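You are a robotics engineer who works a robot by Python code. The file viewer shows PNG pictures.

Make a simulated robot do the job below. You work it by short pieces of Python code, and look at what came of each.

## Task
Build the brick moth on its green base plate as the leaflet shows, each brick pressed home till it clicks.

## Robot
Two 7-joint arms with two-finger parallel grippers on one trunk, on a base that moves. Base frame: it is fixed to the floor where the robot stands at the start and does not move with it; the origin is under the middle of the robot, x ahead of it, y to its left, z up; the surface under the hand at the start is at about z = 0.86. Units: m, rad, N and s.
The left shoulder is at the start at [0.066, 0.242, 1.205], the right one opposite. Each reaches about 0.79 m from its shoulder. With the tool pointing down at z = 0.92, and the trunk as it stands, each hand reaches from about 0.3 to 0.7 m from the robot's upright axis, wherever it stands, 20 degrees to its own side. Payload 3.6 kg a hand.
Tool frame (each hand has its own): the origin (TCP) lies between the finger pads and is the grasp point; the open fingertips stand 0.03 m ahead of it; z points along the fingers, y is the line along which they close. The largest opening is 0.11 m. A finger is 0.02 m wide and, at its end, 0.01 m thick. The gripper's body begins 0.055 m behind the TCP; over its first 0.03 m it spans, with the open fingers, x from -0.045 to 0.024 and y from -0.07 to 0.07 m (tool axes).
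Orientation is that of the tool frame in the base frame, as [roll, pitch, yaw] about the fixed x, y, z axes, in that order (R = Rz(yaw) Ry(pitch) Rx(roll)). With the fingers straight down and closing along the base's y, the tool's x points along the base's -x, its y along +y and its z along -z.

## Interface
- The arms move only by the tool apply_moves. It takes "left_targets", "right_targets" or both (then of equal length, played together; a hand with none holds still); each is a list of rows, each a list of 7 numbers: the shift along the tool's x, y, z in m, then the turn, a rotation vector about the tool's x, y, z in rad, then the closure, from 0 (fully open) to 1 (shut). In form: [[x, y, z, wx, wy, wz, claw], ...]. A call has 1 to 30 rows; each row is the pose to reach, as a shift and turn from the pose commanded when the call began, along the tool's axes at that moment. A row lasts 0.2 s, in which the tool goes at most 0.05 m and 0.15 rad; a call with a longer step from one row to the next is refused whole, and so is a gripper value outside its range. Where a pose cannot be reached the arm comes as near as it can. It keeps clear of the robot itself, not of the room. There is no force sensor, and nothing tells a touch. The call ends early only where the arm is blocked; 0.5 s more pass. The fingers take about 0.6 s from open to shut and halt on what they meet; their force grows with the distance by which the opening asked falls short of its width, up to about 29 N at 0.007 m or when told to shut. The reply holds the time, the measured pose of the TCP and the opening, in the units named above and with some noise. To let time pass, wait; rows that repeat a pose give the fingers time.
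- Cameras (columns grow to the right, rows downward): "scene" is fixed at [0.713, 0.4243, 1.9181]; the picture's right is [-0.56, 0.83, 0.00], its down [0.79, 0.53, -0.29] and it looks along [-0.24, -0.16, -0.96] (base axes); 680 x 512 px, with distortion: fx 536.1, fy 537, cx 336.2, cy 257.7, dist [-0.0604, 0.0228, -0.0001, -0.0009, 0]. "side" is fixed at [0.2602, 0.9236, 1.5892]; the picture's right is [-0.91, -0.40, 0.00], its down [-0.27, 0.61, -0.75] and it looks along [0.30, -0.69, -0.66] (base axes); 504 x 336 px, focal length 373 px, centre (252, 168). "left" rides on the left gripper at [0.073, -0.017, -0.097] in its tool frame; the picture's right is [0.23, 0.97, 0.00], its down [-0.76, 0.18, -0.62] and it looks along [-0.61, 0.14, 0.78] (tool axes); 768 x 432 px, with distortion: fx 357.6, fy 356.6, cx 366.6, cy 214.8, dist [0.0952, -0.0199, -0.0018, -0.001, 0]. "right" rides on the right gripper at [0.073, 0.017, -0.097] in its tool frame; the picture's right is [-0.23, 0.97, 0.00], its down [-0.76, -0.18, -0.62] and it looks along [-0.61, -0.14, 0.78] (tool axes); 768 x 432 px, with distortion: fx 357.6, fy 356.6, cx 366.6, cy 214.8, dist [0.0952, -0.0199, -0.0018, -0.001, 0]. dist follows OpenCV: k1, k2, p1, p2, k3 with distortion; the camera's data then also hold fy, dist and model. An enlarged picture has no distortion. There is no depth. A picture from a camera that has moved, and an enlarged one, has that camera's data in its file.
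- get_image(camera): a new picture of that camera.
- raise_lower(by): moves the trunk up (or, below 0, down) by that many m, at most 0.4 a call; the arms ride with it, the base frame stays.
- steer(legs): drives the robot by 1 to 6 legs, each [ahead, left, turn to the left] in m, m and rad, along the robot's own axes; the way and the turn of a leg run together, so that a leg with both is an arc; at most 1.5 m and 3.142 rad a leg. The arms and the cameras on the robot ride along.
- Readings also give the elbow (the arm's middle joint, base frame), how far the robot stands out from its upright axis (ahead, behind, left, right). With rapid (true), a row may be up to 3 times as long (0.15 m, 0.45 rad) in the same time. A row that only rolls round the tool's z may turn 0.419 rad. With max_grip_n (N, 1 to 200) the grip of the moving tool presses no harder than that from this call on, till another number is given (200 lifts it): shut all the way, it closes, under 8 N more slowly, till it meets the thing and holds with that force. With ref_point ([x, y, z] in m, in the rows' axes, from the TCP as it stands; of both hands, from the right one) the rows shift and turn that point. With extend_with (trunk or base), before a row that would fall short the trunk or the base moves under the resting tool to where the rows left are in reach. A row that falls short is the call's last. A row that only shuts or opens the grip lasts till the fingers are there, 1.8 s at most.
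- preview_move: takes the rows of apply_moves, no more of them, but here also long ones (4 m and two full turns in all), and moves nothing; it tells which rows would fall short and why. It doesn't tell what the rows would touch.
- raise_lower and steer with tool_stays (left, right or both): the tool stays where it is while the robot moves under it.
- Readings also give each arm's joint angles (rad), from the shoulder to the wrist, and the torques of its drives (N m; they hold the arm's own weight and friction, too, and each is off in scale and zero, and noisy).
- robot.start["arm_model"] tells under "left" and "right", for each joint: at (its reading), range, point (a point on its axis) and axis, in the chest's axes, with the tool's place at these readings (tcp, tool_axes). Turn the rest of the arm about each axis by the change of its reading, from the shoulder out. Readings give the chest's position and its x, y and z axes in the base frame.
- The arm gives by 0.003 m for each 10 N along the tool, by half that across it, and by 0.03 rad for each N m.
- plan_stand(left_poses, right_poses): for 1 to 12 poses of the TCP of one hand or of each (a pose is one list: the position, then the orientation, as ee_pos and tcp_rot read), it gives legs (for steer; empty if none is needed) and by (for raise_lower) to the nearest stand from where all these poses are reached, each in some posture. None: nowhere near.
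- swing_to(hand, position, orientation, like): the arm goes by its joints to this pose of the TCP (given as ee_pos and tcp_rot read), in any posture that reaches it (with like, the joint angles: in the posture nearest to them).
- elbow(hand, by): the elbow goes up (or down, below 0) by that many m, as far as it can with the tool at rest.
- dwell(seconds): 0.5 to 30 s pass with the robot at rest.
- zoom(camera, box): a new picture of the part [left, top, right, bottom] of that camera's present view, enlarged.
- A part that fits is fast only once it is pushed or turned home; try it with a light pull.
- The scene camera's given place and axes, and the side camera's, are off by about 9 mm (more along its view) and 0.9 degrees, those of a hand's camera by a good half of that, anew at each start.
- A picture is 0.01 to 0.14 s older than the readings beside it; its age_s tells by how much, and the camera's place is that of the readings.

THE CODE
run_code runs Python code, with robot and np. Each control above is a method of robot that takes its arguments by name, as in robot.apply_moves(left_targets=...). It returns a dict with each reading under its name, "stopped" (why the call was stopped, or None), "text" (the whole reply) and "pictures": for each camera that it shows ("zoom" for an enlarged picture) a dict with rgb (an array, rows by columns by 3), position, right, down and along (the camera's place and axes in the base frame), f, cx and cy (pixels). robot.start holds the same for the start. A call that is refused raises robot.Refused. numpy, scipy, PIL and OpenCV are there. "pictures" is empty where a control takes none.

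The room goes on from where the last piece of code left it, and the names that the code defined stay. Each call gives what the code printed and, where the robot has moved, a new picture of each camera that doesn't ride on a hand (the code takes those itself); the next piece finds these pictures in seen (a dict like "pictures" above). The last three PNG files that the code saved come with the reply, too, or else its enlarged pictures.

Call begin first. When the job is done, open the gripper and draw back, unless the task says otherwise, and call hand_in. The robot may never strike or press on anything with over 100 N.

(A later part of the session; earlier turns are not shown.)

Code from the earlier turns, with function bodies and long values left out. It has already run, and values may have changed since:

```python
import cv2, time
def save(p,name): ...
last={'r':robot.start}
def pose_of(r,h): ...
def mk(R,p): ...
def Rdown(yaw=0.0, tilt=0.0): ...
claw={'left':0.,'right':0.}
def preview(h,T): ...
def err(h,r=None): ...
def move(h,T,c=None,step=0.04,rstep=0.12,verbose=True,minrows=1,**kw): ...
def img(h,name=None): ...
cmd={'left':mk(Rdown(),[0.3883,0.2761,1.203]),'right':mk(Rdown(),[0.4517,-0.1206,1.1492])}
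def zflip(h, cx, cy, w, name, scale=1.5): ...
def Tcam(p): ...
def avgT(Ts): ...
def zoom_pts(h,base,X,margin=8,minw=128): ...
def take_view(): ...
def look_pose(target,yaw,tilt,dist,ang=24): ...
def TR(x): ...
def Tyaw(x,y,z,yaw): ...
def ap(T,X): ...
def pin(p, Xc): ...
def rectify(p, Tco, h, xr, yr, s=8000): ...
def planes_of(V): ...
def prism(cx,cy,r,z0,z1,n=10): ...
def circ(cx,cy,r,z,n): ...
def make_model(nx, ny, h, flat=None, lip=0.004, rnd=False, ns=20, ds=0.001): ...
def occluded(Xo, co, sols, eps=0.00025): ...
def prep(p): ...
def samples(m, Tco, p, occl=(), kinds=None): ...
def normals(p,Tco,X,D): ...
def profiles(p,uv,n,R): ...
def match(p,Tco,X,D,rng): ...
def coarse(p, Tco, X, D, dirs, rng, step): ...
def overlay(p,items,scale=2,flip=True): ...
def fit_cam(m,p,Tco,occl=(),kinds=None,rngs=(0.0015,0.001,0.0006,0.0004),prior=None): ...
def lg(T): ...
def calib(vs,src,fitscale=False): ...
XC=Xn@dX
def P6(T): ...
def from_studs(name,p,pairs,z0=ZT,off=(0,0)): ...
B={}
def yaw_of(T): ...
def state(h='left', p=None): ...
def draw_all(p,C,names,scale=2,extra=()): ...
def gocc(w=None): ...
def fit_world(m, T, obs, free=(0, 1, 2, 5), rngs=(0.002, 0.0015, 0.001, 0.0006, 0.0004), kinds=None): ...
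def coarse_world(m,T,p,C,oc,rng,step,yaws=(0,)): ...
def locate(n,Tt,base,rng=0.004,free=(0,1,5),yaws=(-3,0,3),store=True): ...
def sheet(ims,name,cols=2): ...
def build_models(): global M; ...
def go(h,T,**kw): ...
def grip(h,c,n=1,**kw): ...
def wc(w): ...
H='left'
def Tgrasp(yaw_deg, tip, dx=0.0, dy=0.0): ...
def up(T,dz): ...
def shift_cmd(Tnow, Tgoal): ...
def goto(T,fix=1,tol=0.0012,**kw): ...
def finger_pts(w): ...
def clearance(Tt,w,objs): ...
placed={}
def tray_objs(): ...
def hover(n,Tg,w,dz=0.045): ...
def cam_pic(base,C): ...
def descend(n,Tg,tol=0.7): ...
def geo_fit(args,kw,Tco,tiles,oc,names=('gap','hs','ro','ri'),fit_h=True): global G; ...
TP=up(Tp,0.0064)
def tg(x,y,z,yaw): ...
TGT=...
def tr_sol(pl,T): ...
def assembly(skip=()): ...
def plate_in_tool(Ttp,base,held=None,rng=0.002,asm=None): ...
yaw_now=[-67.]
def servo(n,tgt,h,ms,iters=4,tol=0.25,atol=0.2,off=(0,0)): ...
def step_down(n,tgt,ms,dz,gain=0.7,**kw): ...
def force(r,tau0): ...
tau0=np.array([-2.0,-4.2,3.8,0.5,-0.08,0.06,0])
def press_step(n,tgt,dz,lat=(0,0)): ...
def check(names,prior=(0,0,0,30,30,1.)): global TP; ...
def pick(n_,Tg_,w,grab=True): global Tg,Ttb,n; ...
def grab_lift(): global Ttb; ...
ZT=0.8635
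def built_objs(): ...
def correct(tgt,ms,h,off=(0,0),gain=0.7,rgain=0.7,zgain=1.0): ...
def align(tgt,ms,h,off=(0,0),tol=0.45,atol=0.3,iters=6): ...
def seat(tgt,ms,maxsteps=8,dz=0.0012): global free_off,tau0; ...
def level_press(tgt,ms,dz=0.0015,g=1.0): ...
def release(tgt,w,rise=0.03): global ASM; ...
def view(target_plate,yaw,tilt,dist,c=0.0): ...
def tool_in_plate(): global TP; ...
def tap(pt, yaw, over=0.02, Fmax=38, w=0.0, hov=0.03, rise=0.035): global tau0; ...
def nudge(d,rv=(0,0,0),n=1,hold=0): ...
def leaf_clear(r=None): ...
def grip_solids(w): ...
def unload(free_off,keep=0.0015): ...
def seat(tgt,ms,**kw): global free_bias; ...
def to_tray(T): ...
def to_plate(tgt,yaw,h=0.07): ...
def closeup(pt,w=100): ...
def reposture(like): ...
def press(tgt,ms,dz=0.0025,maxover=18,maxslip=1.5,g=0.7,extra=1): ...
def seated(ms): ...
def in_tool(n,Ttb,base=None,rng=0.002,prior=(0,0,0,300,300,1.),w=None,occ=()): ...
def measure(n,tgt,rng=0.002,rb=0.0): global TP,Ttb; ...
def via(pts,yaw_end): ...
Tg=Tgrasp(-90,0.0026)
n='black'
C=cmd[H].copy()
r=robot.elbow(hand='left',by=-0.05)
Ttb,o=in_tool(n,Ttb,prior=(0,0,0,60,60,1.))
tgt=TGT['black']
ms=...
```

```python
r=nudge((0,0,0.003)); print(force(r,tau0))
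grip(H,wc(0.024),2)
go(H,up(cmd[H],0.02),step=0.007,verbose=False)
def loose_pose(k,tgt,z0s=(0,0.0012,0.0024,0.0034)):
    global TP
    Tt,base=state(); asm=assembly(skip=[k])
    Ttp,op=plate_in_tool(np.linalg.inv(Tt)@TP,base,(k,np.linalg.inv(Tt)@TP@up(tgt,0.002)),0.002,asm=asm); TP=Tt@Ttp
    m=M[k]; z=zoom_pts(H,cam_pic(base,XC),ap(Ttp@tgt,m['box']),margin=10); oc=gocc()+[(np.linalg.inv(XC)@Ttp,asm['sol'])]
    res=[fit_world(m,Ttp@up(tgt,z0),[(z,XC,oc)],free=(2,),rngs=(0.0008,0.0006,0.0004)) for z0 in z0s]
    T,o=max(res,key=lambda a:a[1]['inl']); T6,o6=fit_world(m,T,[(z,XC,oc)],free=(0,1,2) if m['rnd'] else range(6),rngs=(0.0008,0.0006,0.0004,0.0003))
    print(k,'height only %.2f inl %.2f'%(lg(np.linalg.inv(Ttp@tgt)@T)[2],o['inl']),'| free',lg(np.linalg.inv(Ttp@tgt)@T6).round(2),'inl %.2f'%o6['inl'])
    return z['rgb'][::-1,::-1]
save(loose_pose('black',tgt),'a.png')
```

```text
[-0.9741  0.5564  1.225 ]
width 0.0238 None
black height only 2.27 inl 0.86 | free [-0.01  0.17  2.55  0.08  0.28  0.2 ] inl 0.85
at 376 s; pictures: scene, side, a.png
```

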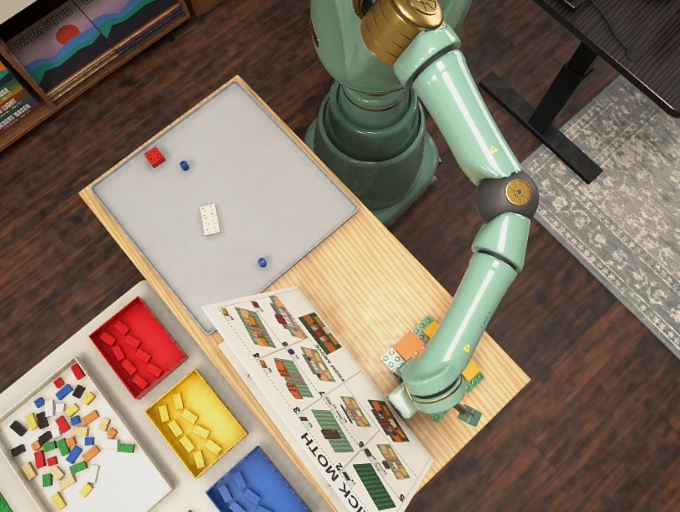

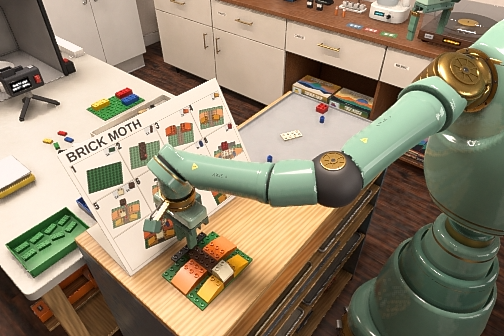

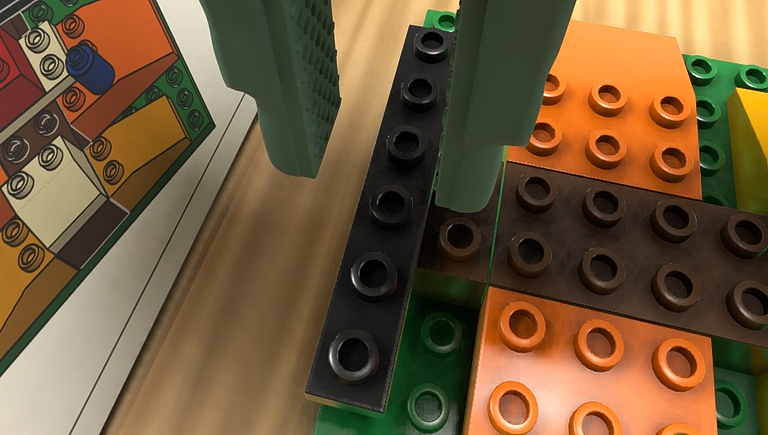

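```python
def tap(pt,yaw,over=0.012,Fmax=30,w=0.0,hov=0.015,rise=0.03,dstep=0.003):
    global tau0
    Gp=mk(Rdown(np.radians(yaw)),np.array(pt)+[0,0,0.03])
    if abs(claw[H]-wc(w))>0.01: grip(H,wc(w),1)
    Tt,_=state(); go(H,shift_cmd(Tt,TP@up(Gp,hov)),verbose=False,step=0.02); yaw_now[0]=yaw_of(TP)+yaw
    for hh in(0.007,0.004,0.003):
        Tt,Tpt,op=tool_in_plate(); e=((Tpt@[0,0,0.03,1])[:3]-pt)*1000
        if hh==0.003 and np.abs(e[:2]).max()<0.7: break
        go(H,shift_cmd(Tt,TP@up(Gp,hh)),verbose=False,step=0.012)
    Tt,Tpt,op=tool_in_plate(); print('tip',((Tpt@[0,0,0.03,1])[:3]*1000).round(1),'inl %.2f'%op['inl'])
    tau0=np.array(last['r']['left_joint torques']); gap=(Tpt@[0,0,0.03,1])[2]-pt[2]; C0=cmd[H].copy()
    done=-gap
    for d in [gap+0.001]+[dstep]*20:
        d=min(d,over-done)
        if d<1e-4: break
        r=nudge((0,0,-d),n=2); done+=d; F=force(r,tau0); Tt,Tpt,op=tool_in_plate()
        print('  over %.1f'%(done*1000),'tip',((Tpt@[0,0,0.03,1])[:3]*1000).round(2),'F',F.round(1))
        if F[2]>Fmax or r['stopped']: break
    go(H,C0,verbose=False,step=0.008); go(H,up(C0,rise),verbose=False,step=0.02)
placed['black']=up(tgt,0.0012); ASM=assembly(); placed.pop('black'); ASM=assembly()
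tap([0.056,0,0.0326],-90,over=0.012,Fmax=20,rise=0.025)
grip(H,wc(0.06),1)
im=loose_pose('black',tgt); save(im,'a.png')
```

```text
width 0.0 None
tip [55.9  0.1 37.7] inl 0.81
  over 1.0 tip [56.12 -0.25 32.32] F [1.6 0.9 1.8]
  over 4.0 tip [56.08 -0.21 30.63] F [1.8 0.1 2.8]
  over 7.0 tip [56.06 -0.26 30.07] F [-0.2  0.   9.3]
  over 10.0 tip [56.08 -0.28 30.02] F [-1.4  1.9 15.6]
  over 12.0 tip [56.08 -0.27 30.  ] F [-0.5  2.7 18.3]
width 0.0599 None
black height only -0.22 inl 0.78 | free [ 0.01  0.16  0.16 -0.19 -0.37  0.18] inl 0.81
at 385 s; pictures: scene, side, a.png
```

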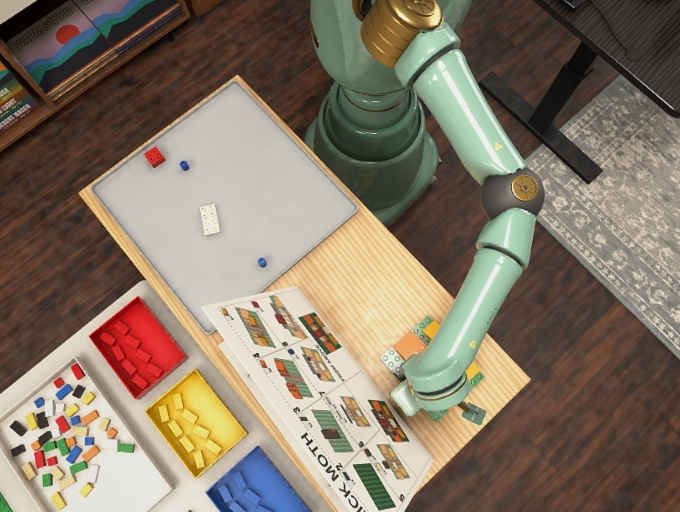

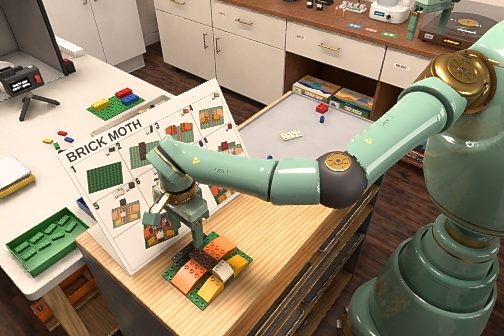

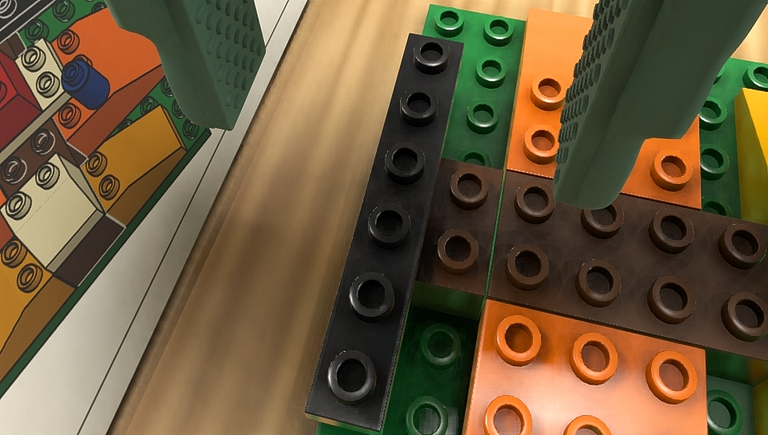

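```python
placed['black']=TGT['black']; ASM=assembly()
go(H,mk(cmd[H][:3,:3],[0.55,0.51,1.0]),verbose=False); yaw_now[0]=-105
Tg=Tgrasp(0,0.0024); to_tray(B['white_p']@Tg)
ims=pick('white_p',Tg,0.082,grab=False); sheet(ims,'a.png')
```

```text
joints [1.578, 1.056, -1.593, 1.791, 2.051, -1.773, 1.269] elbow [0.4926, 0.2635, 1.2186] w 0.0599
clear {'white_p': np.float64(9.2)}
at [ 0.5491 -0.021   0.9412] err [-1.39 -0.85  0.27 -0.05  0.25 -0.31]
white_p [ 0.55   -0.018   0.8635] -42.52 inl 0.92 690 moved [-1.8  1.3  0.   0.   0.  -0. ]
at [ 0.5496 -0.0176  0.9014] err [-0.41  0.42  1.54 -0.05 -0.33  0.36]
white_p [ 0.5504 -0.018   0.8635] -42.41 inl 0.83 686 moved [0.3 0.2 0.  0.  0.  0.1]
 tool vs wanted [ 0.9  -0.21 -5.54 -0.19 -0.27 -0.25]
at [ 0.5507 -0.0189  0.8961] err [ 0.23 -0.87  0.24  0.06  0.36  0.09]
white_p [ 0.5499 -0.0182  0.8635] -42.54 inl 0.77 687 moved [-0.2 -0.5  0.   0.   0.  -0.1]
 tool vs wanted [-0.99 -0.01 -0.24  0.2   0.3  -0.22]
at [ 0.551  -0.0187  0.8964] err [ 1.02 -0.47  0.53 -0.1  -0.29 -0.2 ]
white_p [ 0.5505 -0.0188  0.8635] -42.47 inl 0.87 687 moved [ 0.8 -0.1  0.   0.   0.   0.1]
 tool vs wanted [-0.24  0.41 -0.53 -0.12 -0.28  0.28]
before [-0.72 -0.56  0.05 -0.13  0.27  0.25] 0.87
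at 396 s; pictures: scene, side, a.png
```

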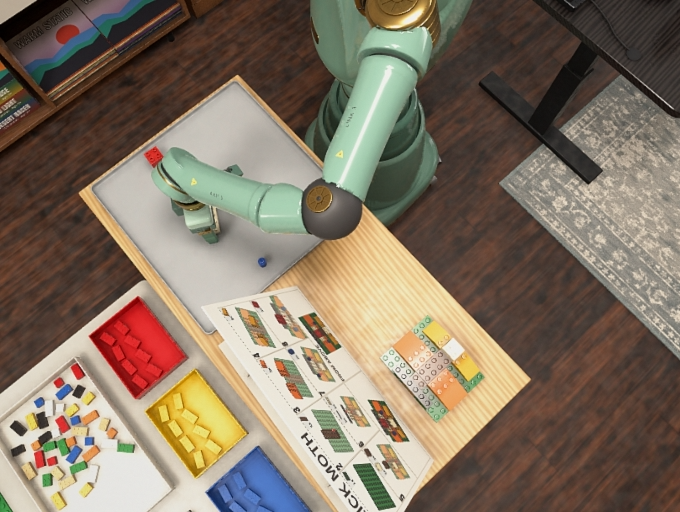

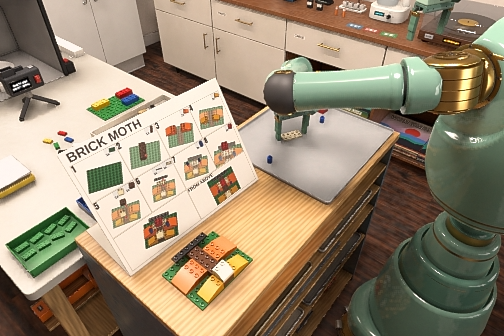

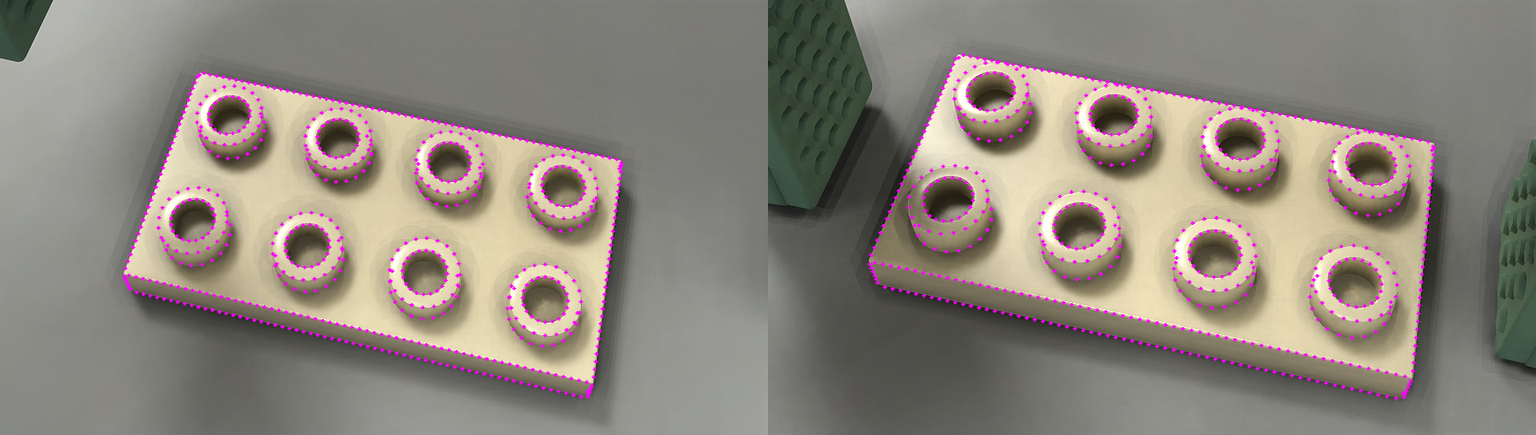

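```python
ims=grab_lift()
assert last['r']['left_gripper_width']>0.06 and np.abs(lg(Tg@Ttb)).max()<2
tgt=TGT['white_p']
print('finger clearance at rest height',clearance(TP@up(tgt,0.0034)@np.linalg.inv(Ttb),0.072,built_objs()))
to_plate(tgt,-15.5,h=0.06)
ms=measure(n,tgt,0.005)
ms=align(tgt,ms,0.016,tol=0.8,atol=0.4,iters=3)
ms=align(tgt,ms,0.0068)
ms=seat(tgt,ms,dz=0.001)
sheet(ms['op']['ims']+ims+[ms['ob']['z']['rgb'][::-1,::-1]],'a.png')
```

```text
width 0.0625 None
lifted [-0.46  0.03  0.23 -0.1   0.14  0.07] 0.9 0.0625
lifted [-0.44  0.04  0.22 -0.08  0.06  0.07] 0.88 0.0625
finger clearance at rest height {'or1': np.float64(1.5), 'or2': np.float64(1.4)}
joints [1.997, 2.082, -1.866, 1.316, 2.007, -1.84, 0.284] elbow [0.2851, 0.4772, 1.1869] w 0.0625
vs target [ 2.41 -0.79 61.59 -0.27 -0.    0.14] | hand [-0.51 -0.01  0.36 -0.06 -0.08  0.08] inl 0.91 0.89 | plate [0.554  0.5186] -15.78
vs target [-0.56  0.43 15.05  0.09 -0.3   0.1 ] | hand [-0.5  -0.01  0.38 -0.06 -0.15  0.1 ] inl 0.91 0.85 | plate [0.5548 0.5187] -15.71
vs target [-0.4   0.42  7.45  0.38  0.19  0.15] | hand [-0.48 -0.01  0.35 -0.04 -0.13  0.11] inl 0.90 0.85 | plate [0.5547 0.5196] -15.62
vs target [-0.51 -0.37  6.55 -0.08  0.21 -0.22] | hand [-0.49  0.    0.35 -0.03 -0.11  0.11] inl 0.91 0.85 | plate [0.5538 0.5189] -15.65
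vs target [-0.44 -0.42  6.51  0.03  0.22 -0.16] | hand [-0.49  0.    0.35 -0.02 -0.09  0.11] inl 0.89 0.86 | plate [0.5537 0.5189] -15.69
vs target [ 0.53  0.49  5.67  0.01  0.26 -0.13] | hand [-0.49  0.    0.35 -0.02 -0.09  0.12] inl 0.89 0.85 | plate [0.5539 0.5192] -15.67
    over 0.2 F [-0.5  0.6  2.2]
vs target [-0.52 -0.02  4.92  0.02  0.21 -0.15] | hand [-0.49  0.    0.35 -0.02 -0.1   0.12] inl 0.92 0.86 | plate [0.5545 0.5187] -15.65
    over 0.4 F [-2.9  0.2  2.6]
vs target [-0.09  0.06  4.35  0.03  0.22 -0.13] | hand [-0.48  0.    0.34 -0.02 -0.1   0.12] inl 0.91 0.85 | plate [0.5546 0.5186] -15.66
    over 0.8 F [-0.1  0.7 -0.9]
vs target [ 0.12  0.04  3.82  0.04  0.25 -0.12] | hand [-0.48  0.    0.34 -0.01 -0.1   0.12] inl 0.90 0.85 | plate [0.5545 0.5193] -15.6
    over 1.3 F [-3.3 -0.4  3.8]
vs target [ 0.13  0.03  3.48  0.06  0.24 -0.05] | hand [-0.48  0.    0.35 -0.01 -0.1   0.13] inl 0.91 0.85 | plate [0.5546 0.5193] -15.65
    over 2.0 F [-3.1  0.2  4.5]
at 411 s; pictures: scene, side, a.png
```

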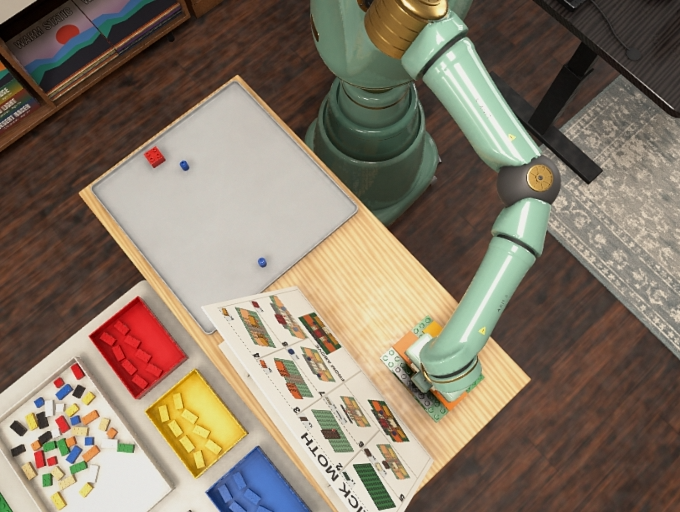

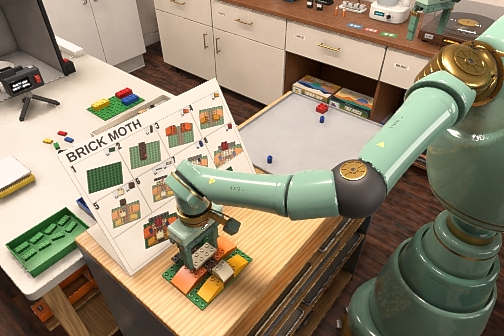

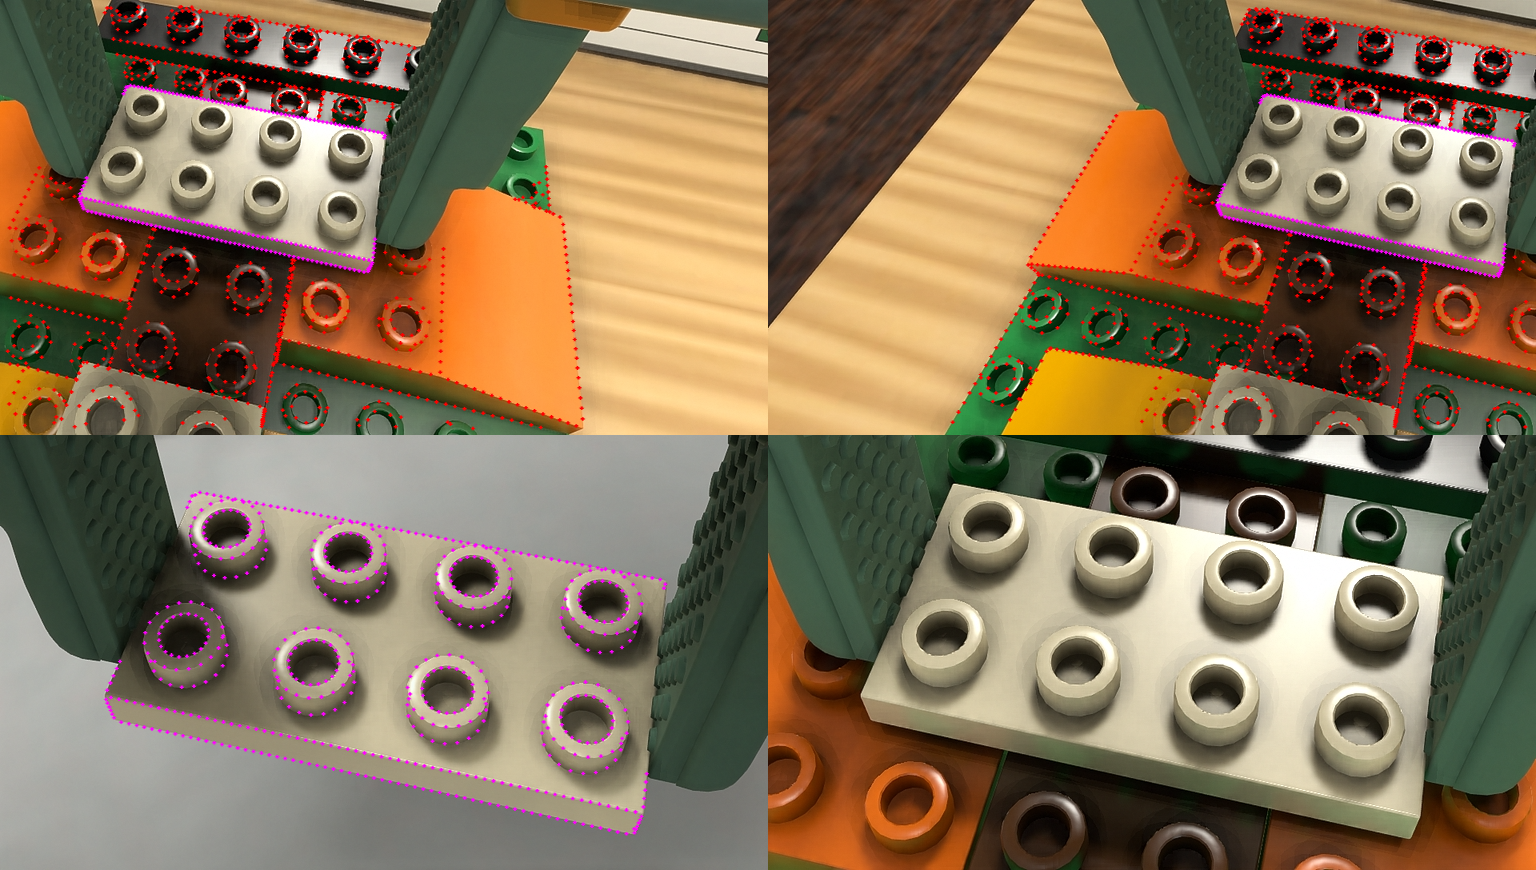

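```python
for i in range(2): ms=level_press(tgt,ms,0.0025,0.6)
unload(free_off,keep=0.001)
grip(H,wc(0.072),2)
go(H,up(cmd[H],0.022),step=0.007,verbose=False)
loose_pose('white_p',tgt)
tap([0.016,0,0.0333],0,over=0.016,Fmax=27,w=0.042,rise=0.03,dstep=0.003)
grip(H,wc(0.09),1)
im=loose_pose('white_p',tgt); save(cv2.resize(im,None,fx=1.6,fy=1.6,interpolation=cv2.INTER_CUBIC),'a.png')
```

```text
vs target [ 0.13  0.01  3.27 -0.13 -0.17 -0.01] | hand [-0.48  0.    0.35 -0.01 -0.09  0.12] inl 0.90 0.84 | plate [0.5544 0.5195] -15.7
    over 4.3 F [-0.   1.1  4.7]
vs target [ 0.14  0.02  3.06  0.03 -0.26 -0.02] | hand [-0.47  0.    0.34 -0.01 -0.09  0.12] inl 0.89 0.85 | plate [0.5545 0.5192] -15.78
    over 6.6 F [-2.1 -0.3 14. ]
unloaded F [ 2.4  0.2 -1.3]
width 0.072 None
white_p height only 3.20 inl 0.96 | free [ 0.05 -0.01  3.15  0.03 -0.13 -0.03] inl 0.97
width 0.042 None
tip [15.4 -0.4 37.1] inl 0.66
  over 1.0 tip [15.87 -0.33 33.28] F [-1.9 -0.8  1. ]
  over 4.0 tip [15.94 -0.27 33.06] F [-2.5 -1.6  8. ]
  over 7.0 tip [15.91 -0.3  33.02] F [-2.  -0.7 10.3]
  over 10.0 tip [15.91 -0.31 32.88] F [-0.9 -0.3 11.3]
  over 13.0 tip [15.95 -0.35 30.21] F [-0.8  0.2 14.3]
  over 16.0 tip [15.95 -0.35 30.16] F [ 1.   2.7 18.7]
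width 0.0907 None
white_p height only 0.36 inl 0.90 | free [ 0.09 -0.02  0.25  0.49 -0.22 -0.05] inl 0.94
at 423 s; pictures: scene, side, a.png
```

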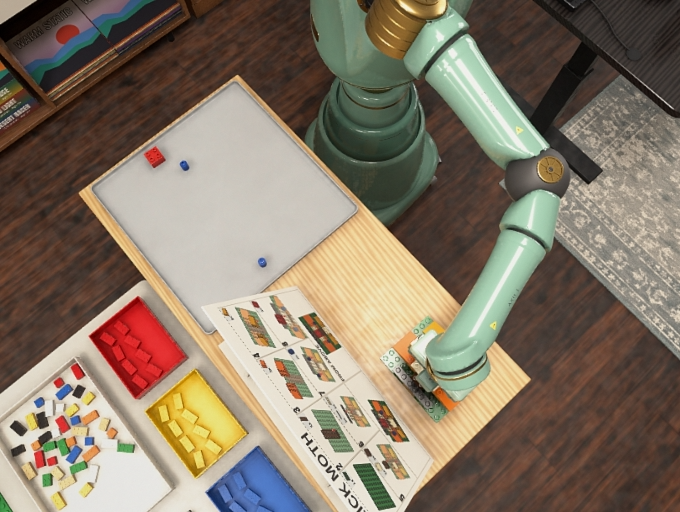

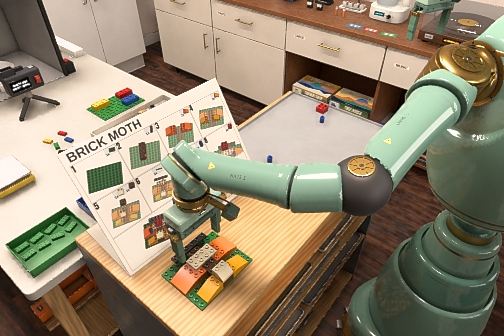

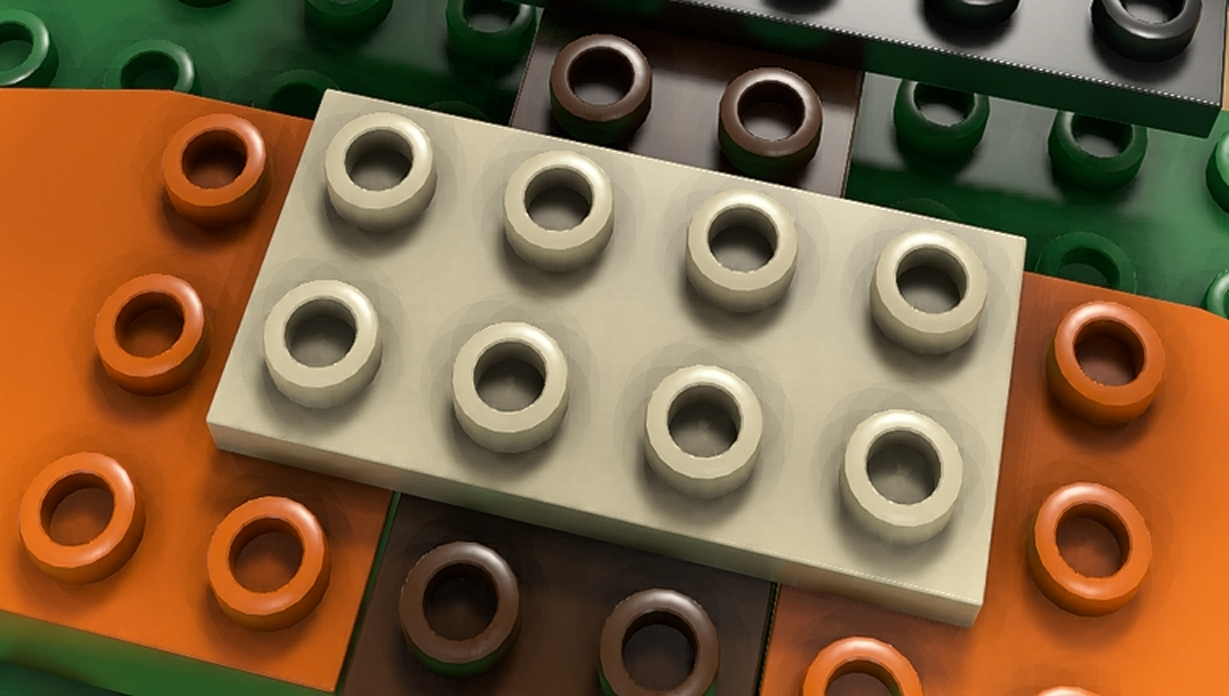

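```python
placed['white_p']=TGT['white_p']; ASM=assembly()
tap([0.016,0.024,0.0305],0,over=0.013,Fmax=24,rise=0.012,dstep=0.004)
tap([0.016,-0.024,0.0303],0,over=0.013,Fmax=24,rise=0.03,dstep=0.004)
go(H,mk(cmd[H][:3,:3],ap(TP,[0.016,0,0.094])),c=wc(0.09),verbose=False); grip(H,wc(0.09),1)
im=loose_pose('white_p',tgt,z0s=(0,0.001)); save(cv2.resize(im,None,fx=1.6,fy=1.6,interpolation=cv2.INTER_CUBIC),'a.png')
```

```text
width 0.0 None
tip [15.6 24.1 33.8] inl 0.82
  over 1.0 tip [14.19 24.7  30.25] F [-3.4 -1.6  3.2]
  over 5.0 tip [14.2  24.76 29.92] F [-4.1 -0.4  9.3]
  over 9.0 tip [14.23 24.76 29.89] F [-1.2  2.6 15.7]
  over 13.0 tip [14.22 24.74 29.87] F [-2.8  4.6 25.5]
tip [ 16.3 -23.4  33.8] inl 0.87
  over 1.0 tip [ 17.23 -25.    30.13] F [-1.5 -0.5  1.5]
  over 5.0 tip [ 17.23 -25.01  30.05] F [-0.5  0.8  7.7]
  over 9.0 tip [ 17.22 -25.02  30.01] F [-0.3  1.5 14.8]
  over 13.0 tip [ 17.22 -25.03  29.99] F [ 1.3  1.3 18.2]
width 0.0905 None
white_p height only 0.21 inl 0.93 | free [ 0.06 -0.02  0.12  0.05 -0.13 -0.05] inl 0.94
at 439 s; pictures: scene, side, a.png
```

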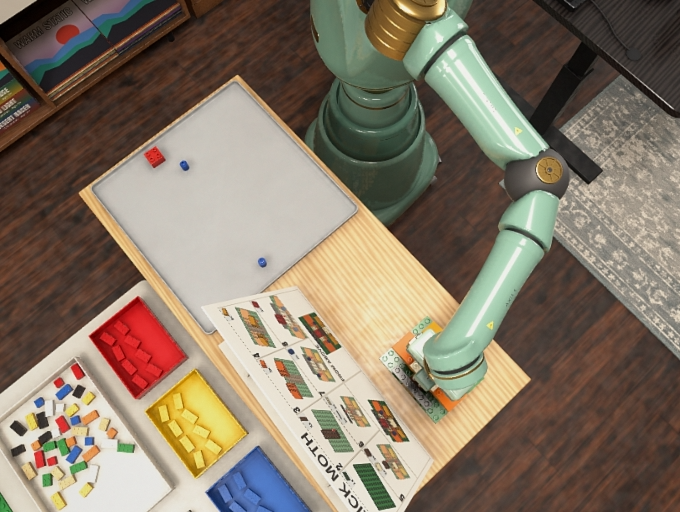

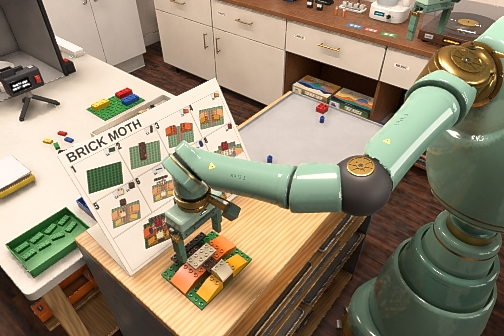

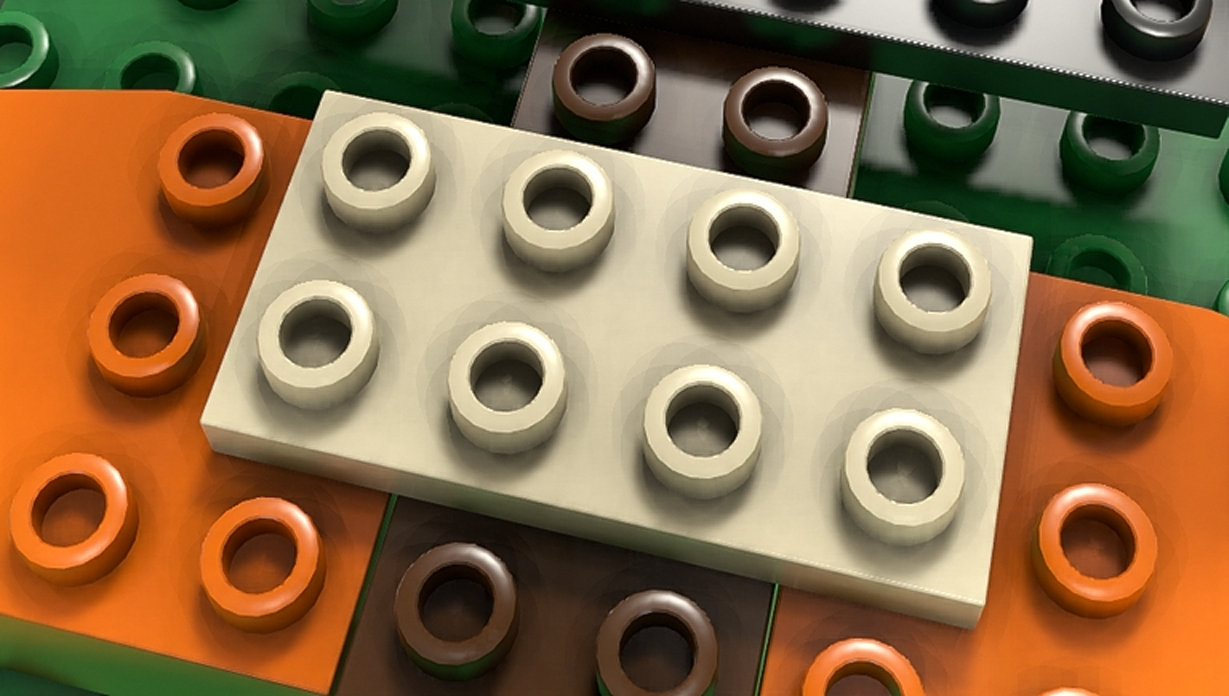

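```python
B['blue2']=Tyaw(0.5655,0.128,ZT,np.radians(-110)); Tg=Tgrasp(0,0.009,dx=-0.0015)
go(H,mk(cmd[H][:3,:3],[0.54,0.51,1.0]),verbose=False); yaw_now[0]=-15.6
via([[0.47,0.44,1.02],[0.46,0.22,1.02],[0.52,0.12,1.0]],-110); print(leaf_clear())
n='blue2'; Tt,p,im=hover(n,Tg,0.036,dz=0.035); print(leaf_clear())
Tt,p=descend(n,Tg); print(leaf_clear())
Ttb,o=in_tool(n,np.linalg.inv(Tt)@B[n],p); print('before',lg(Tg@Ttb).round(2),round(o['inl'],2))
sheet([im,o['im']],'a.png')
```

```text
joints [1.817, 1.515, -1.876, 2.126, 2.016, -1.721, -0.065] elbow [0.4254, 0.3876, 1.235] w 0.0905
{'fore': 154, 'wrist': 117, 'cam': 122, 'body': 85}
clear {'blue2': np.float64(10.5)}
at [0.5656 0.1281 0.9385] err [-0.46 -1.33  0.98 -0.29 -0.06 -0.11]
blue2 [0.5648 0.1286 0.8635] -110.0 inl 0.92 160 moved [-0.3 -0.8  0.   0.   0.  -0. ]
{'fore': 86, 'wrist': 54, 'cam': 56, 'body': 50}
at [0.5649 0.1285 0.9062] err [-0.46 -1.44 -0.31  0.22  0.35 -0.26]
blue2 [0.5653 0.1286 0.8635] -110.0 inl 0.88 160 moved [-0.2  0.4  0.   0.   0.  -0. ]
 tool vs wanted [-1.67 -0.36 -3.69  0.41  0.09  0.26]
at [0.5655 0.1297 0.9036] err [-0.3  -0.27  1.05 -0.13 -0.31  0.13]
blue2 [0.5654 0.1278 0.8635] -110.0 inl 0.94 160 moved [ 0.6  0.4  0.   0.   0.  -0. ]
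 tool vs wanted [ 0.28 -0.55 -1.05 -0.33 -0.01 -0.13]
at [0.5661 0.1294 0.9016] err [ 0.13  0.19 -0.92 -0.11 -0.27  0.11]
blue2 [0.5655 0.1277 0.8635] -110.0 inl 0.86 160 moved [ 0.1  0.1  0.   0.   0.  -0. ]
 tool vs wanted [ 0.32 -0.08  0.92 -0.29 -0.01 -0.11]
{'fore': 71, 'wrist': 42, 'cam': 39, 'body': 47}
before [ 0.54 -0.05  0.54 -0.28  0.01 -0.11] 0.86
at 450 s; pictures: scene, side, a.png
```

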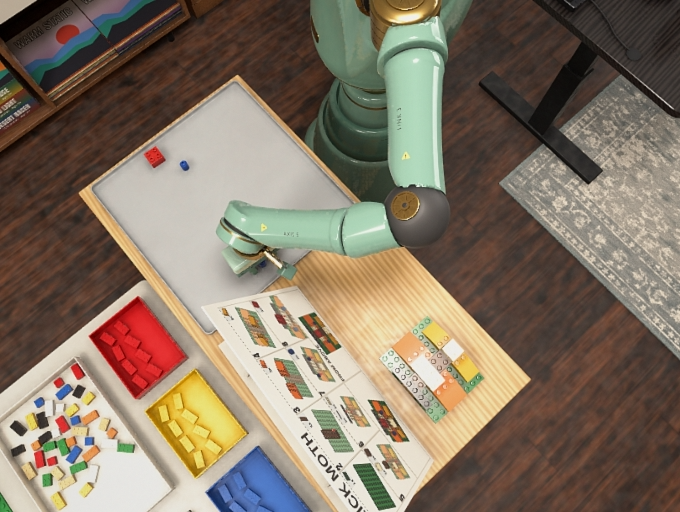

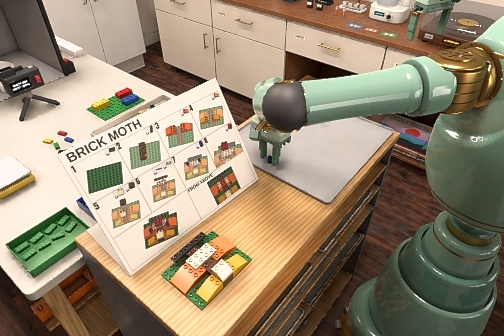

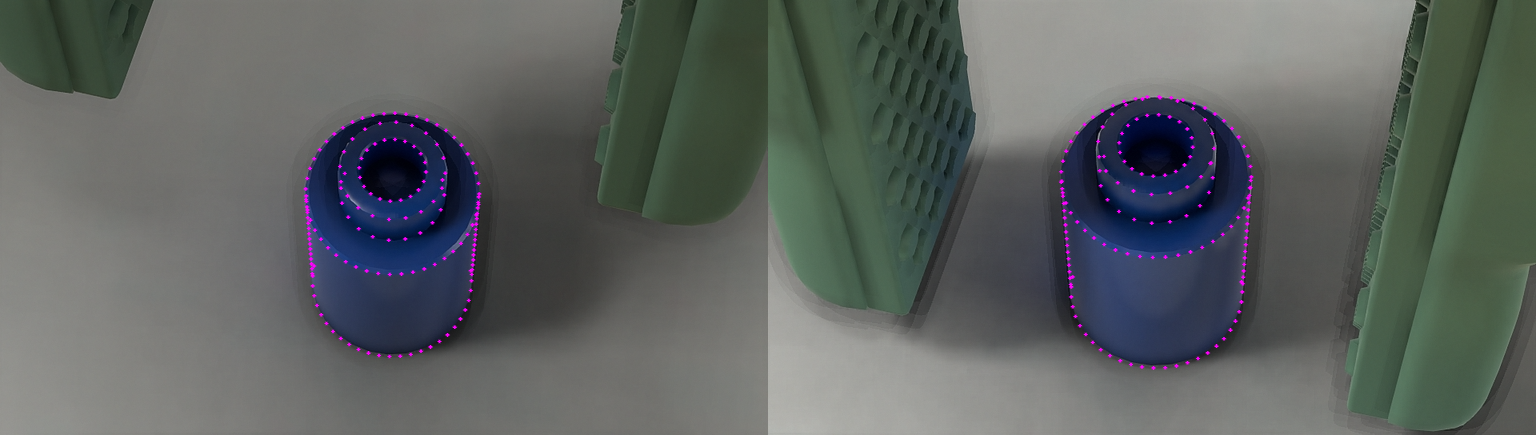

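```python
_in_tool=in_tool
def in_tool(n,Ttb,base=None,rng=0.002,prior=(0,0,0,300,300,1.),**kw):
    if M[n]['rnd']: prior=(0,0,4000,120,120,1000)
    return _in_tool(n,Ttb,base,rng,prior,**kw)
ims=grab_lift()
assert last['r']['left_gripper_width']>0.012
tgt=TGT['blueR']
print('finger clearance at home',clearance(TP@tgt@np.linalg.inv(Ttb),0.024,built_objs()))
to_plate(tgt,-15.6,h=0.06)
ms=measure(n,tgt,0.005)
ms=align(tgt,ms,0.016,tol=0.8,atol=0.5,iters=3)
ms=align(tgt,ms,0.0068,atol=0.5)
sheet(ms['op']['ims']+ims+[ms['ob']['im']],'a.png')
```

```text
width 0.0146 None
lifted [ 1.04  0.22  0.53 -0.26 -0.   -0.11] 0.72 0.0146
lifted [ 1.05  0.21  0.53 -0.24 -0.01 -0.11] 0.75 0.0146
finger clearance at home {'brown6': np.float64(4.9), 'or2': np.float64(4.4), 'y2': np.float64(11.5), 'white_s': np.float64(11.4), 'white_p': np.float64(2.1)}
joints [1.932, 2.204, -1.834, 1.592, 1.997, -1.84, 0.436] elbow [0.248, 0.4862, 1.1926] w 0.0146
vs target [ 1.62 -1.18 59.22 -0.24 -0.05  0.04] | hand [ 1.06  0.13  0.53 -0.21 -0.03 -0.11] inl 0.61 0.85 | plate [0.5563 0.5188] -15.83
vs target [-0.83 -0.32 17.71 -0.13 -0.02 -0.04] | hand [ 1.07  0.17  0.52 -0.17 -0.03 -0.11] inl 0.57 0.85 | plate [0.5553 0.5184] -15.86
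vs target [ 0.11  0.48 16.71 -0.09 -0.08  0.01] | hand [ 1.07  0.17  0.52 -0.13 -0.04 -0.11] inl 0.58 0.85 | plate [0.5556 0.519 ] -15.87
vs target [-0.28  0.29  5.92 -0.06 -0.07 -0.08] | hand [ 1.03  0.17  0.52 -0.1  -0.05 -0.11] inl 0.65 0.85 | plate [0.556  0.5189] -15.78
at 461 s; pictures: scene, side, a.png
```

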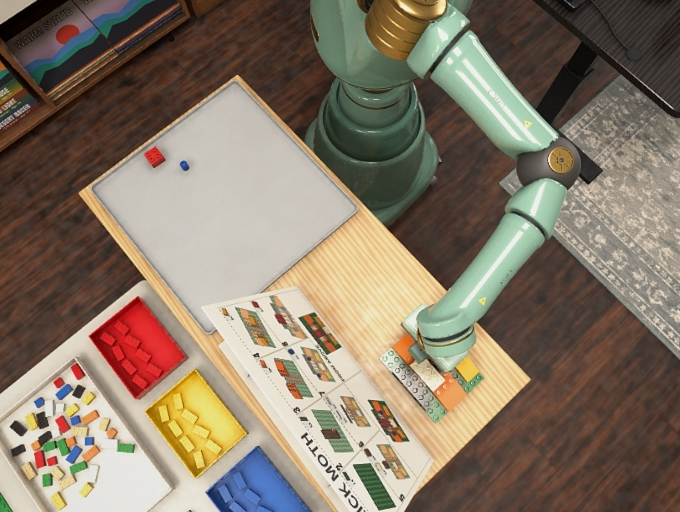

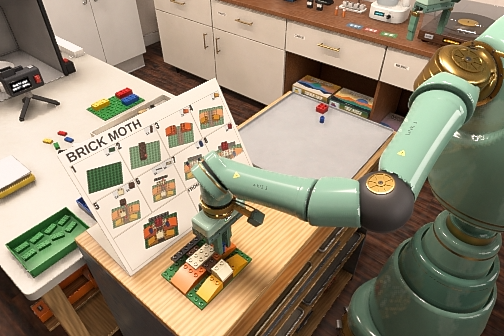

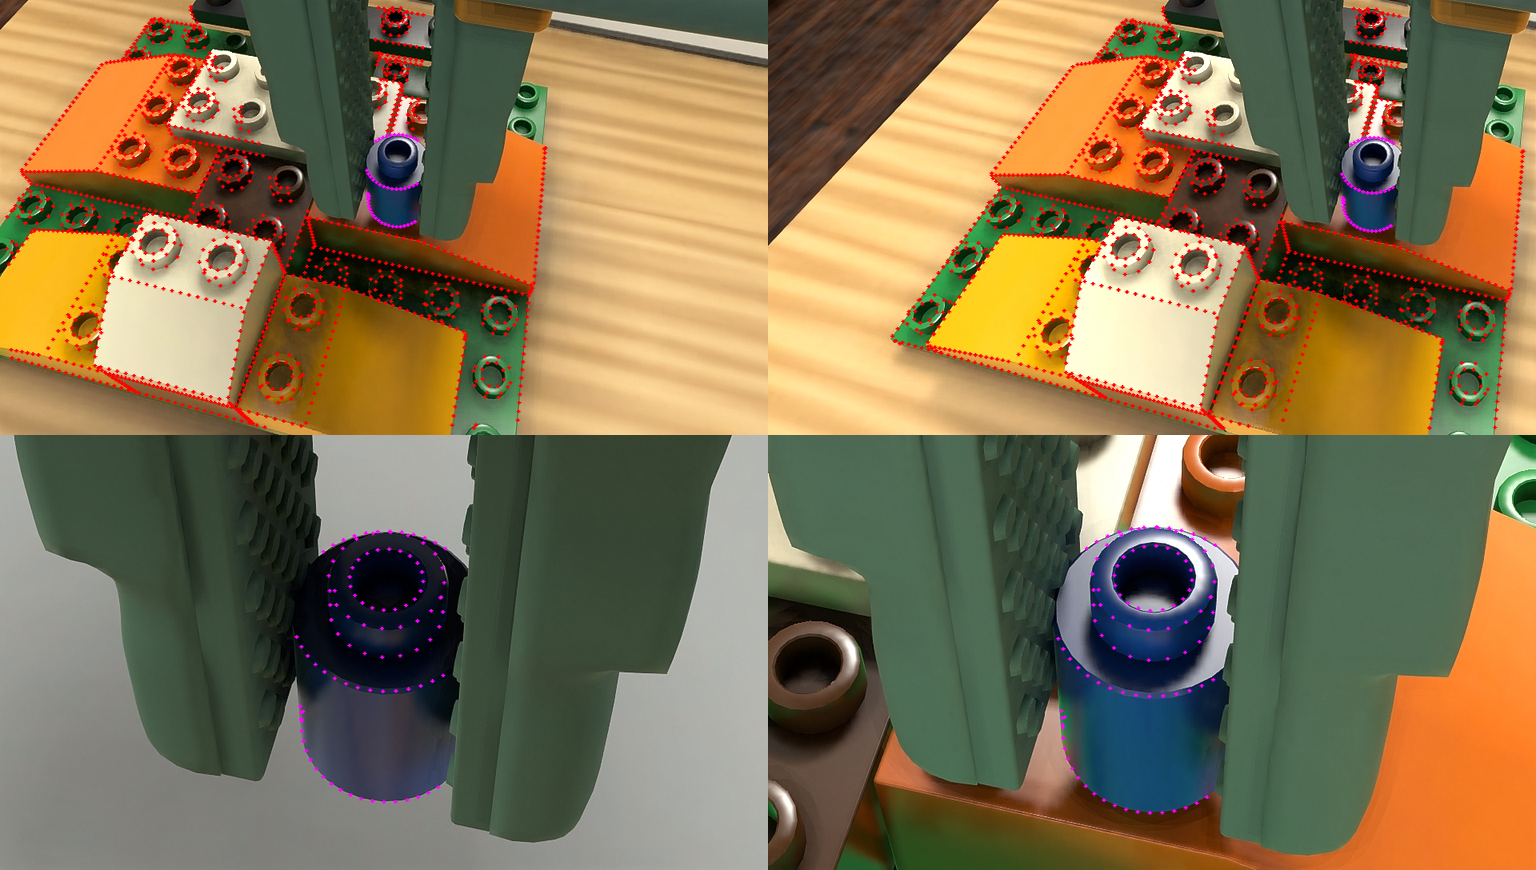

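```python
ms=seat(tgt,ms,dz=0.001,maxsteps=9)
e=lg(ms['E'])
if e[2]<4.15 and np.abs(e[:2]).max()<0.7:
    for i in range(6):
        ms=level_press(tgt,ms,0.0015,0.0); e=lg(ms['E'])
        if e[2]-(cmd[H][2,3]-ms['z0'])*1000>6.0: break
sheet([ms['ob']['im'],ms['ob']['z']['rgb'][::-1,::-1]],'a.png')
```

```text
vs target [-0.34 -0.15  4.37 -0.04 -0.1  -0.04] | hand [ 1.02  0.18  0.52 -0.07 -0.07 -0.11] inl 0.68 0.84 | plate [0.5559 0.5196] -15.81
    over -0.5 F [-2.1 -0.8  1.5]
vs target [-0.1  -0.09  4.49  0.02 -0.14 -0.05] | hand [ 1.04  0.19  0.52 -0.04 -0.08 -0.11] inl 0.66 0.85 | plate [0.5558 0.5196] -15.81
    over 0.6 F [-1.6 -1.   1.5]
vs target [-0.61  0.51  2.99  0.03 -0.11 -0.06] | hand [ 1.04  0.19  0.52 -0.01 -0.08 -0.11] inl 0.69 0.85 | plate [0.556  0.5186] -15.78
    over 0.1 F [-0.2 -0.3  1.1]
vs target [-0.52  0.61  2.95  0.07 -0.15 -0.04] | hand [ 1.04  0.2   0.52  0.02 -0.09 -0.11] inl 0.68 0.84 | plate [0.556  0.5186] -15.79
    over 1.0 F [-3.5 -0.9  4.3]
vs target [-0.47  0.65  2.91  0.09 -0.15 -0.05] | hand [ 1.04  0.21  0.52  0.04 -0.1  -0.11] inl 0.67 0.84 | plate [0.5559 0.5186] -15.79
    over 2.0 F [-3.7 -0.7  6.9]
vs target [-0.46  0.65  2.91  0.19 -0.21 -0.05] | hand [ 1.05  0.22  0.53  0.07 -0.11 -0.11] inl 0.68 0.85 | plate [0.5559 0.5186] -15.79
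    over 3.5 F [0.2 0.2 1.9]
vs target [-0.44  0.65  2.91  0.36 -0.22 -0.02] | hand [ 1.04  0.24  0.53  0.09 -0.12 -0.11] inl 0.69 0.84 | plate [0.5553 0.5182] -15.81
    over 5.0 F [-0.2  1.4  5.9]
vs target [-0.43  0.64  2.92  0.54 -0.27 -0.09] | hand [ 1.05  0.24  0.53  0.12 -0.13 -0.11] inl 0.68 0.84 | plate [0.5554 0.5182] -15.84
    over 6.5 F [0.4 1.1 8.7]
at 464 s; pictures: scene, side, a.png
```

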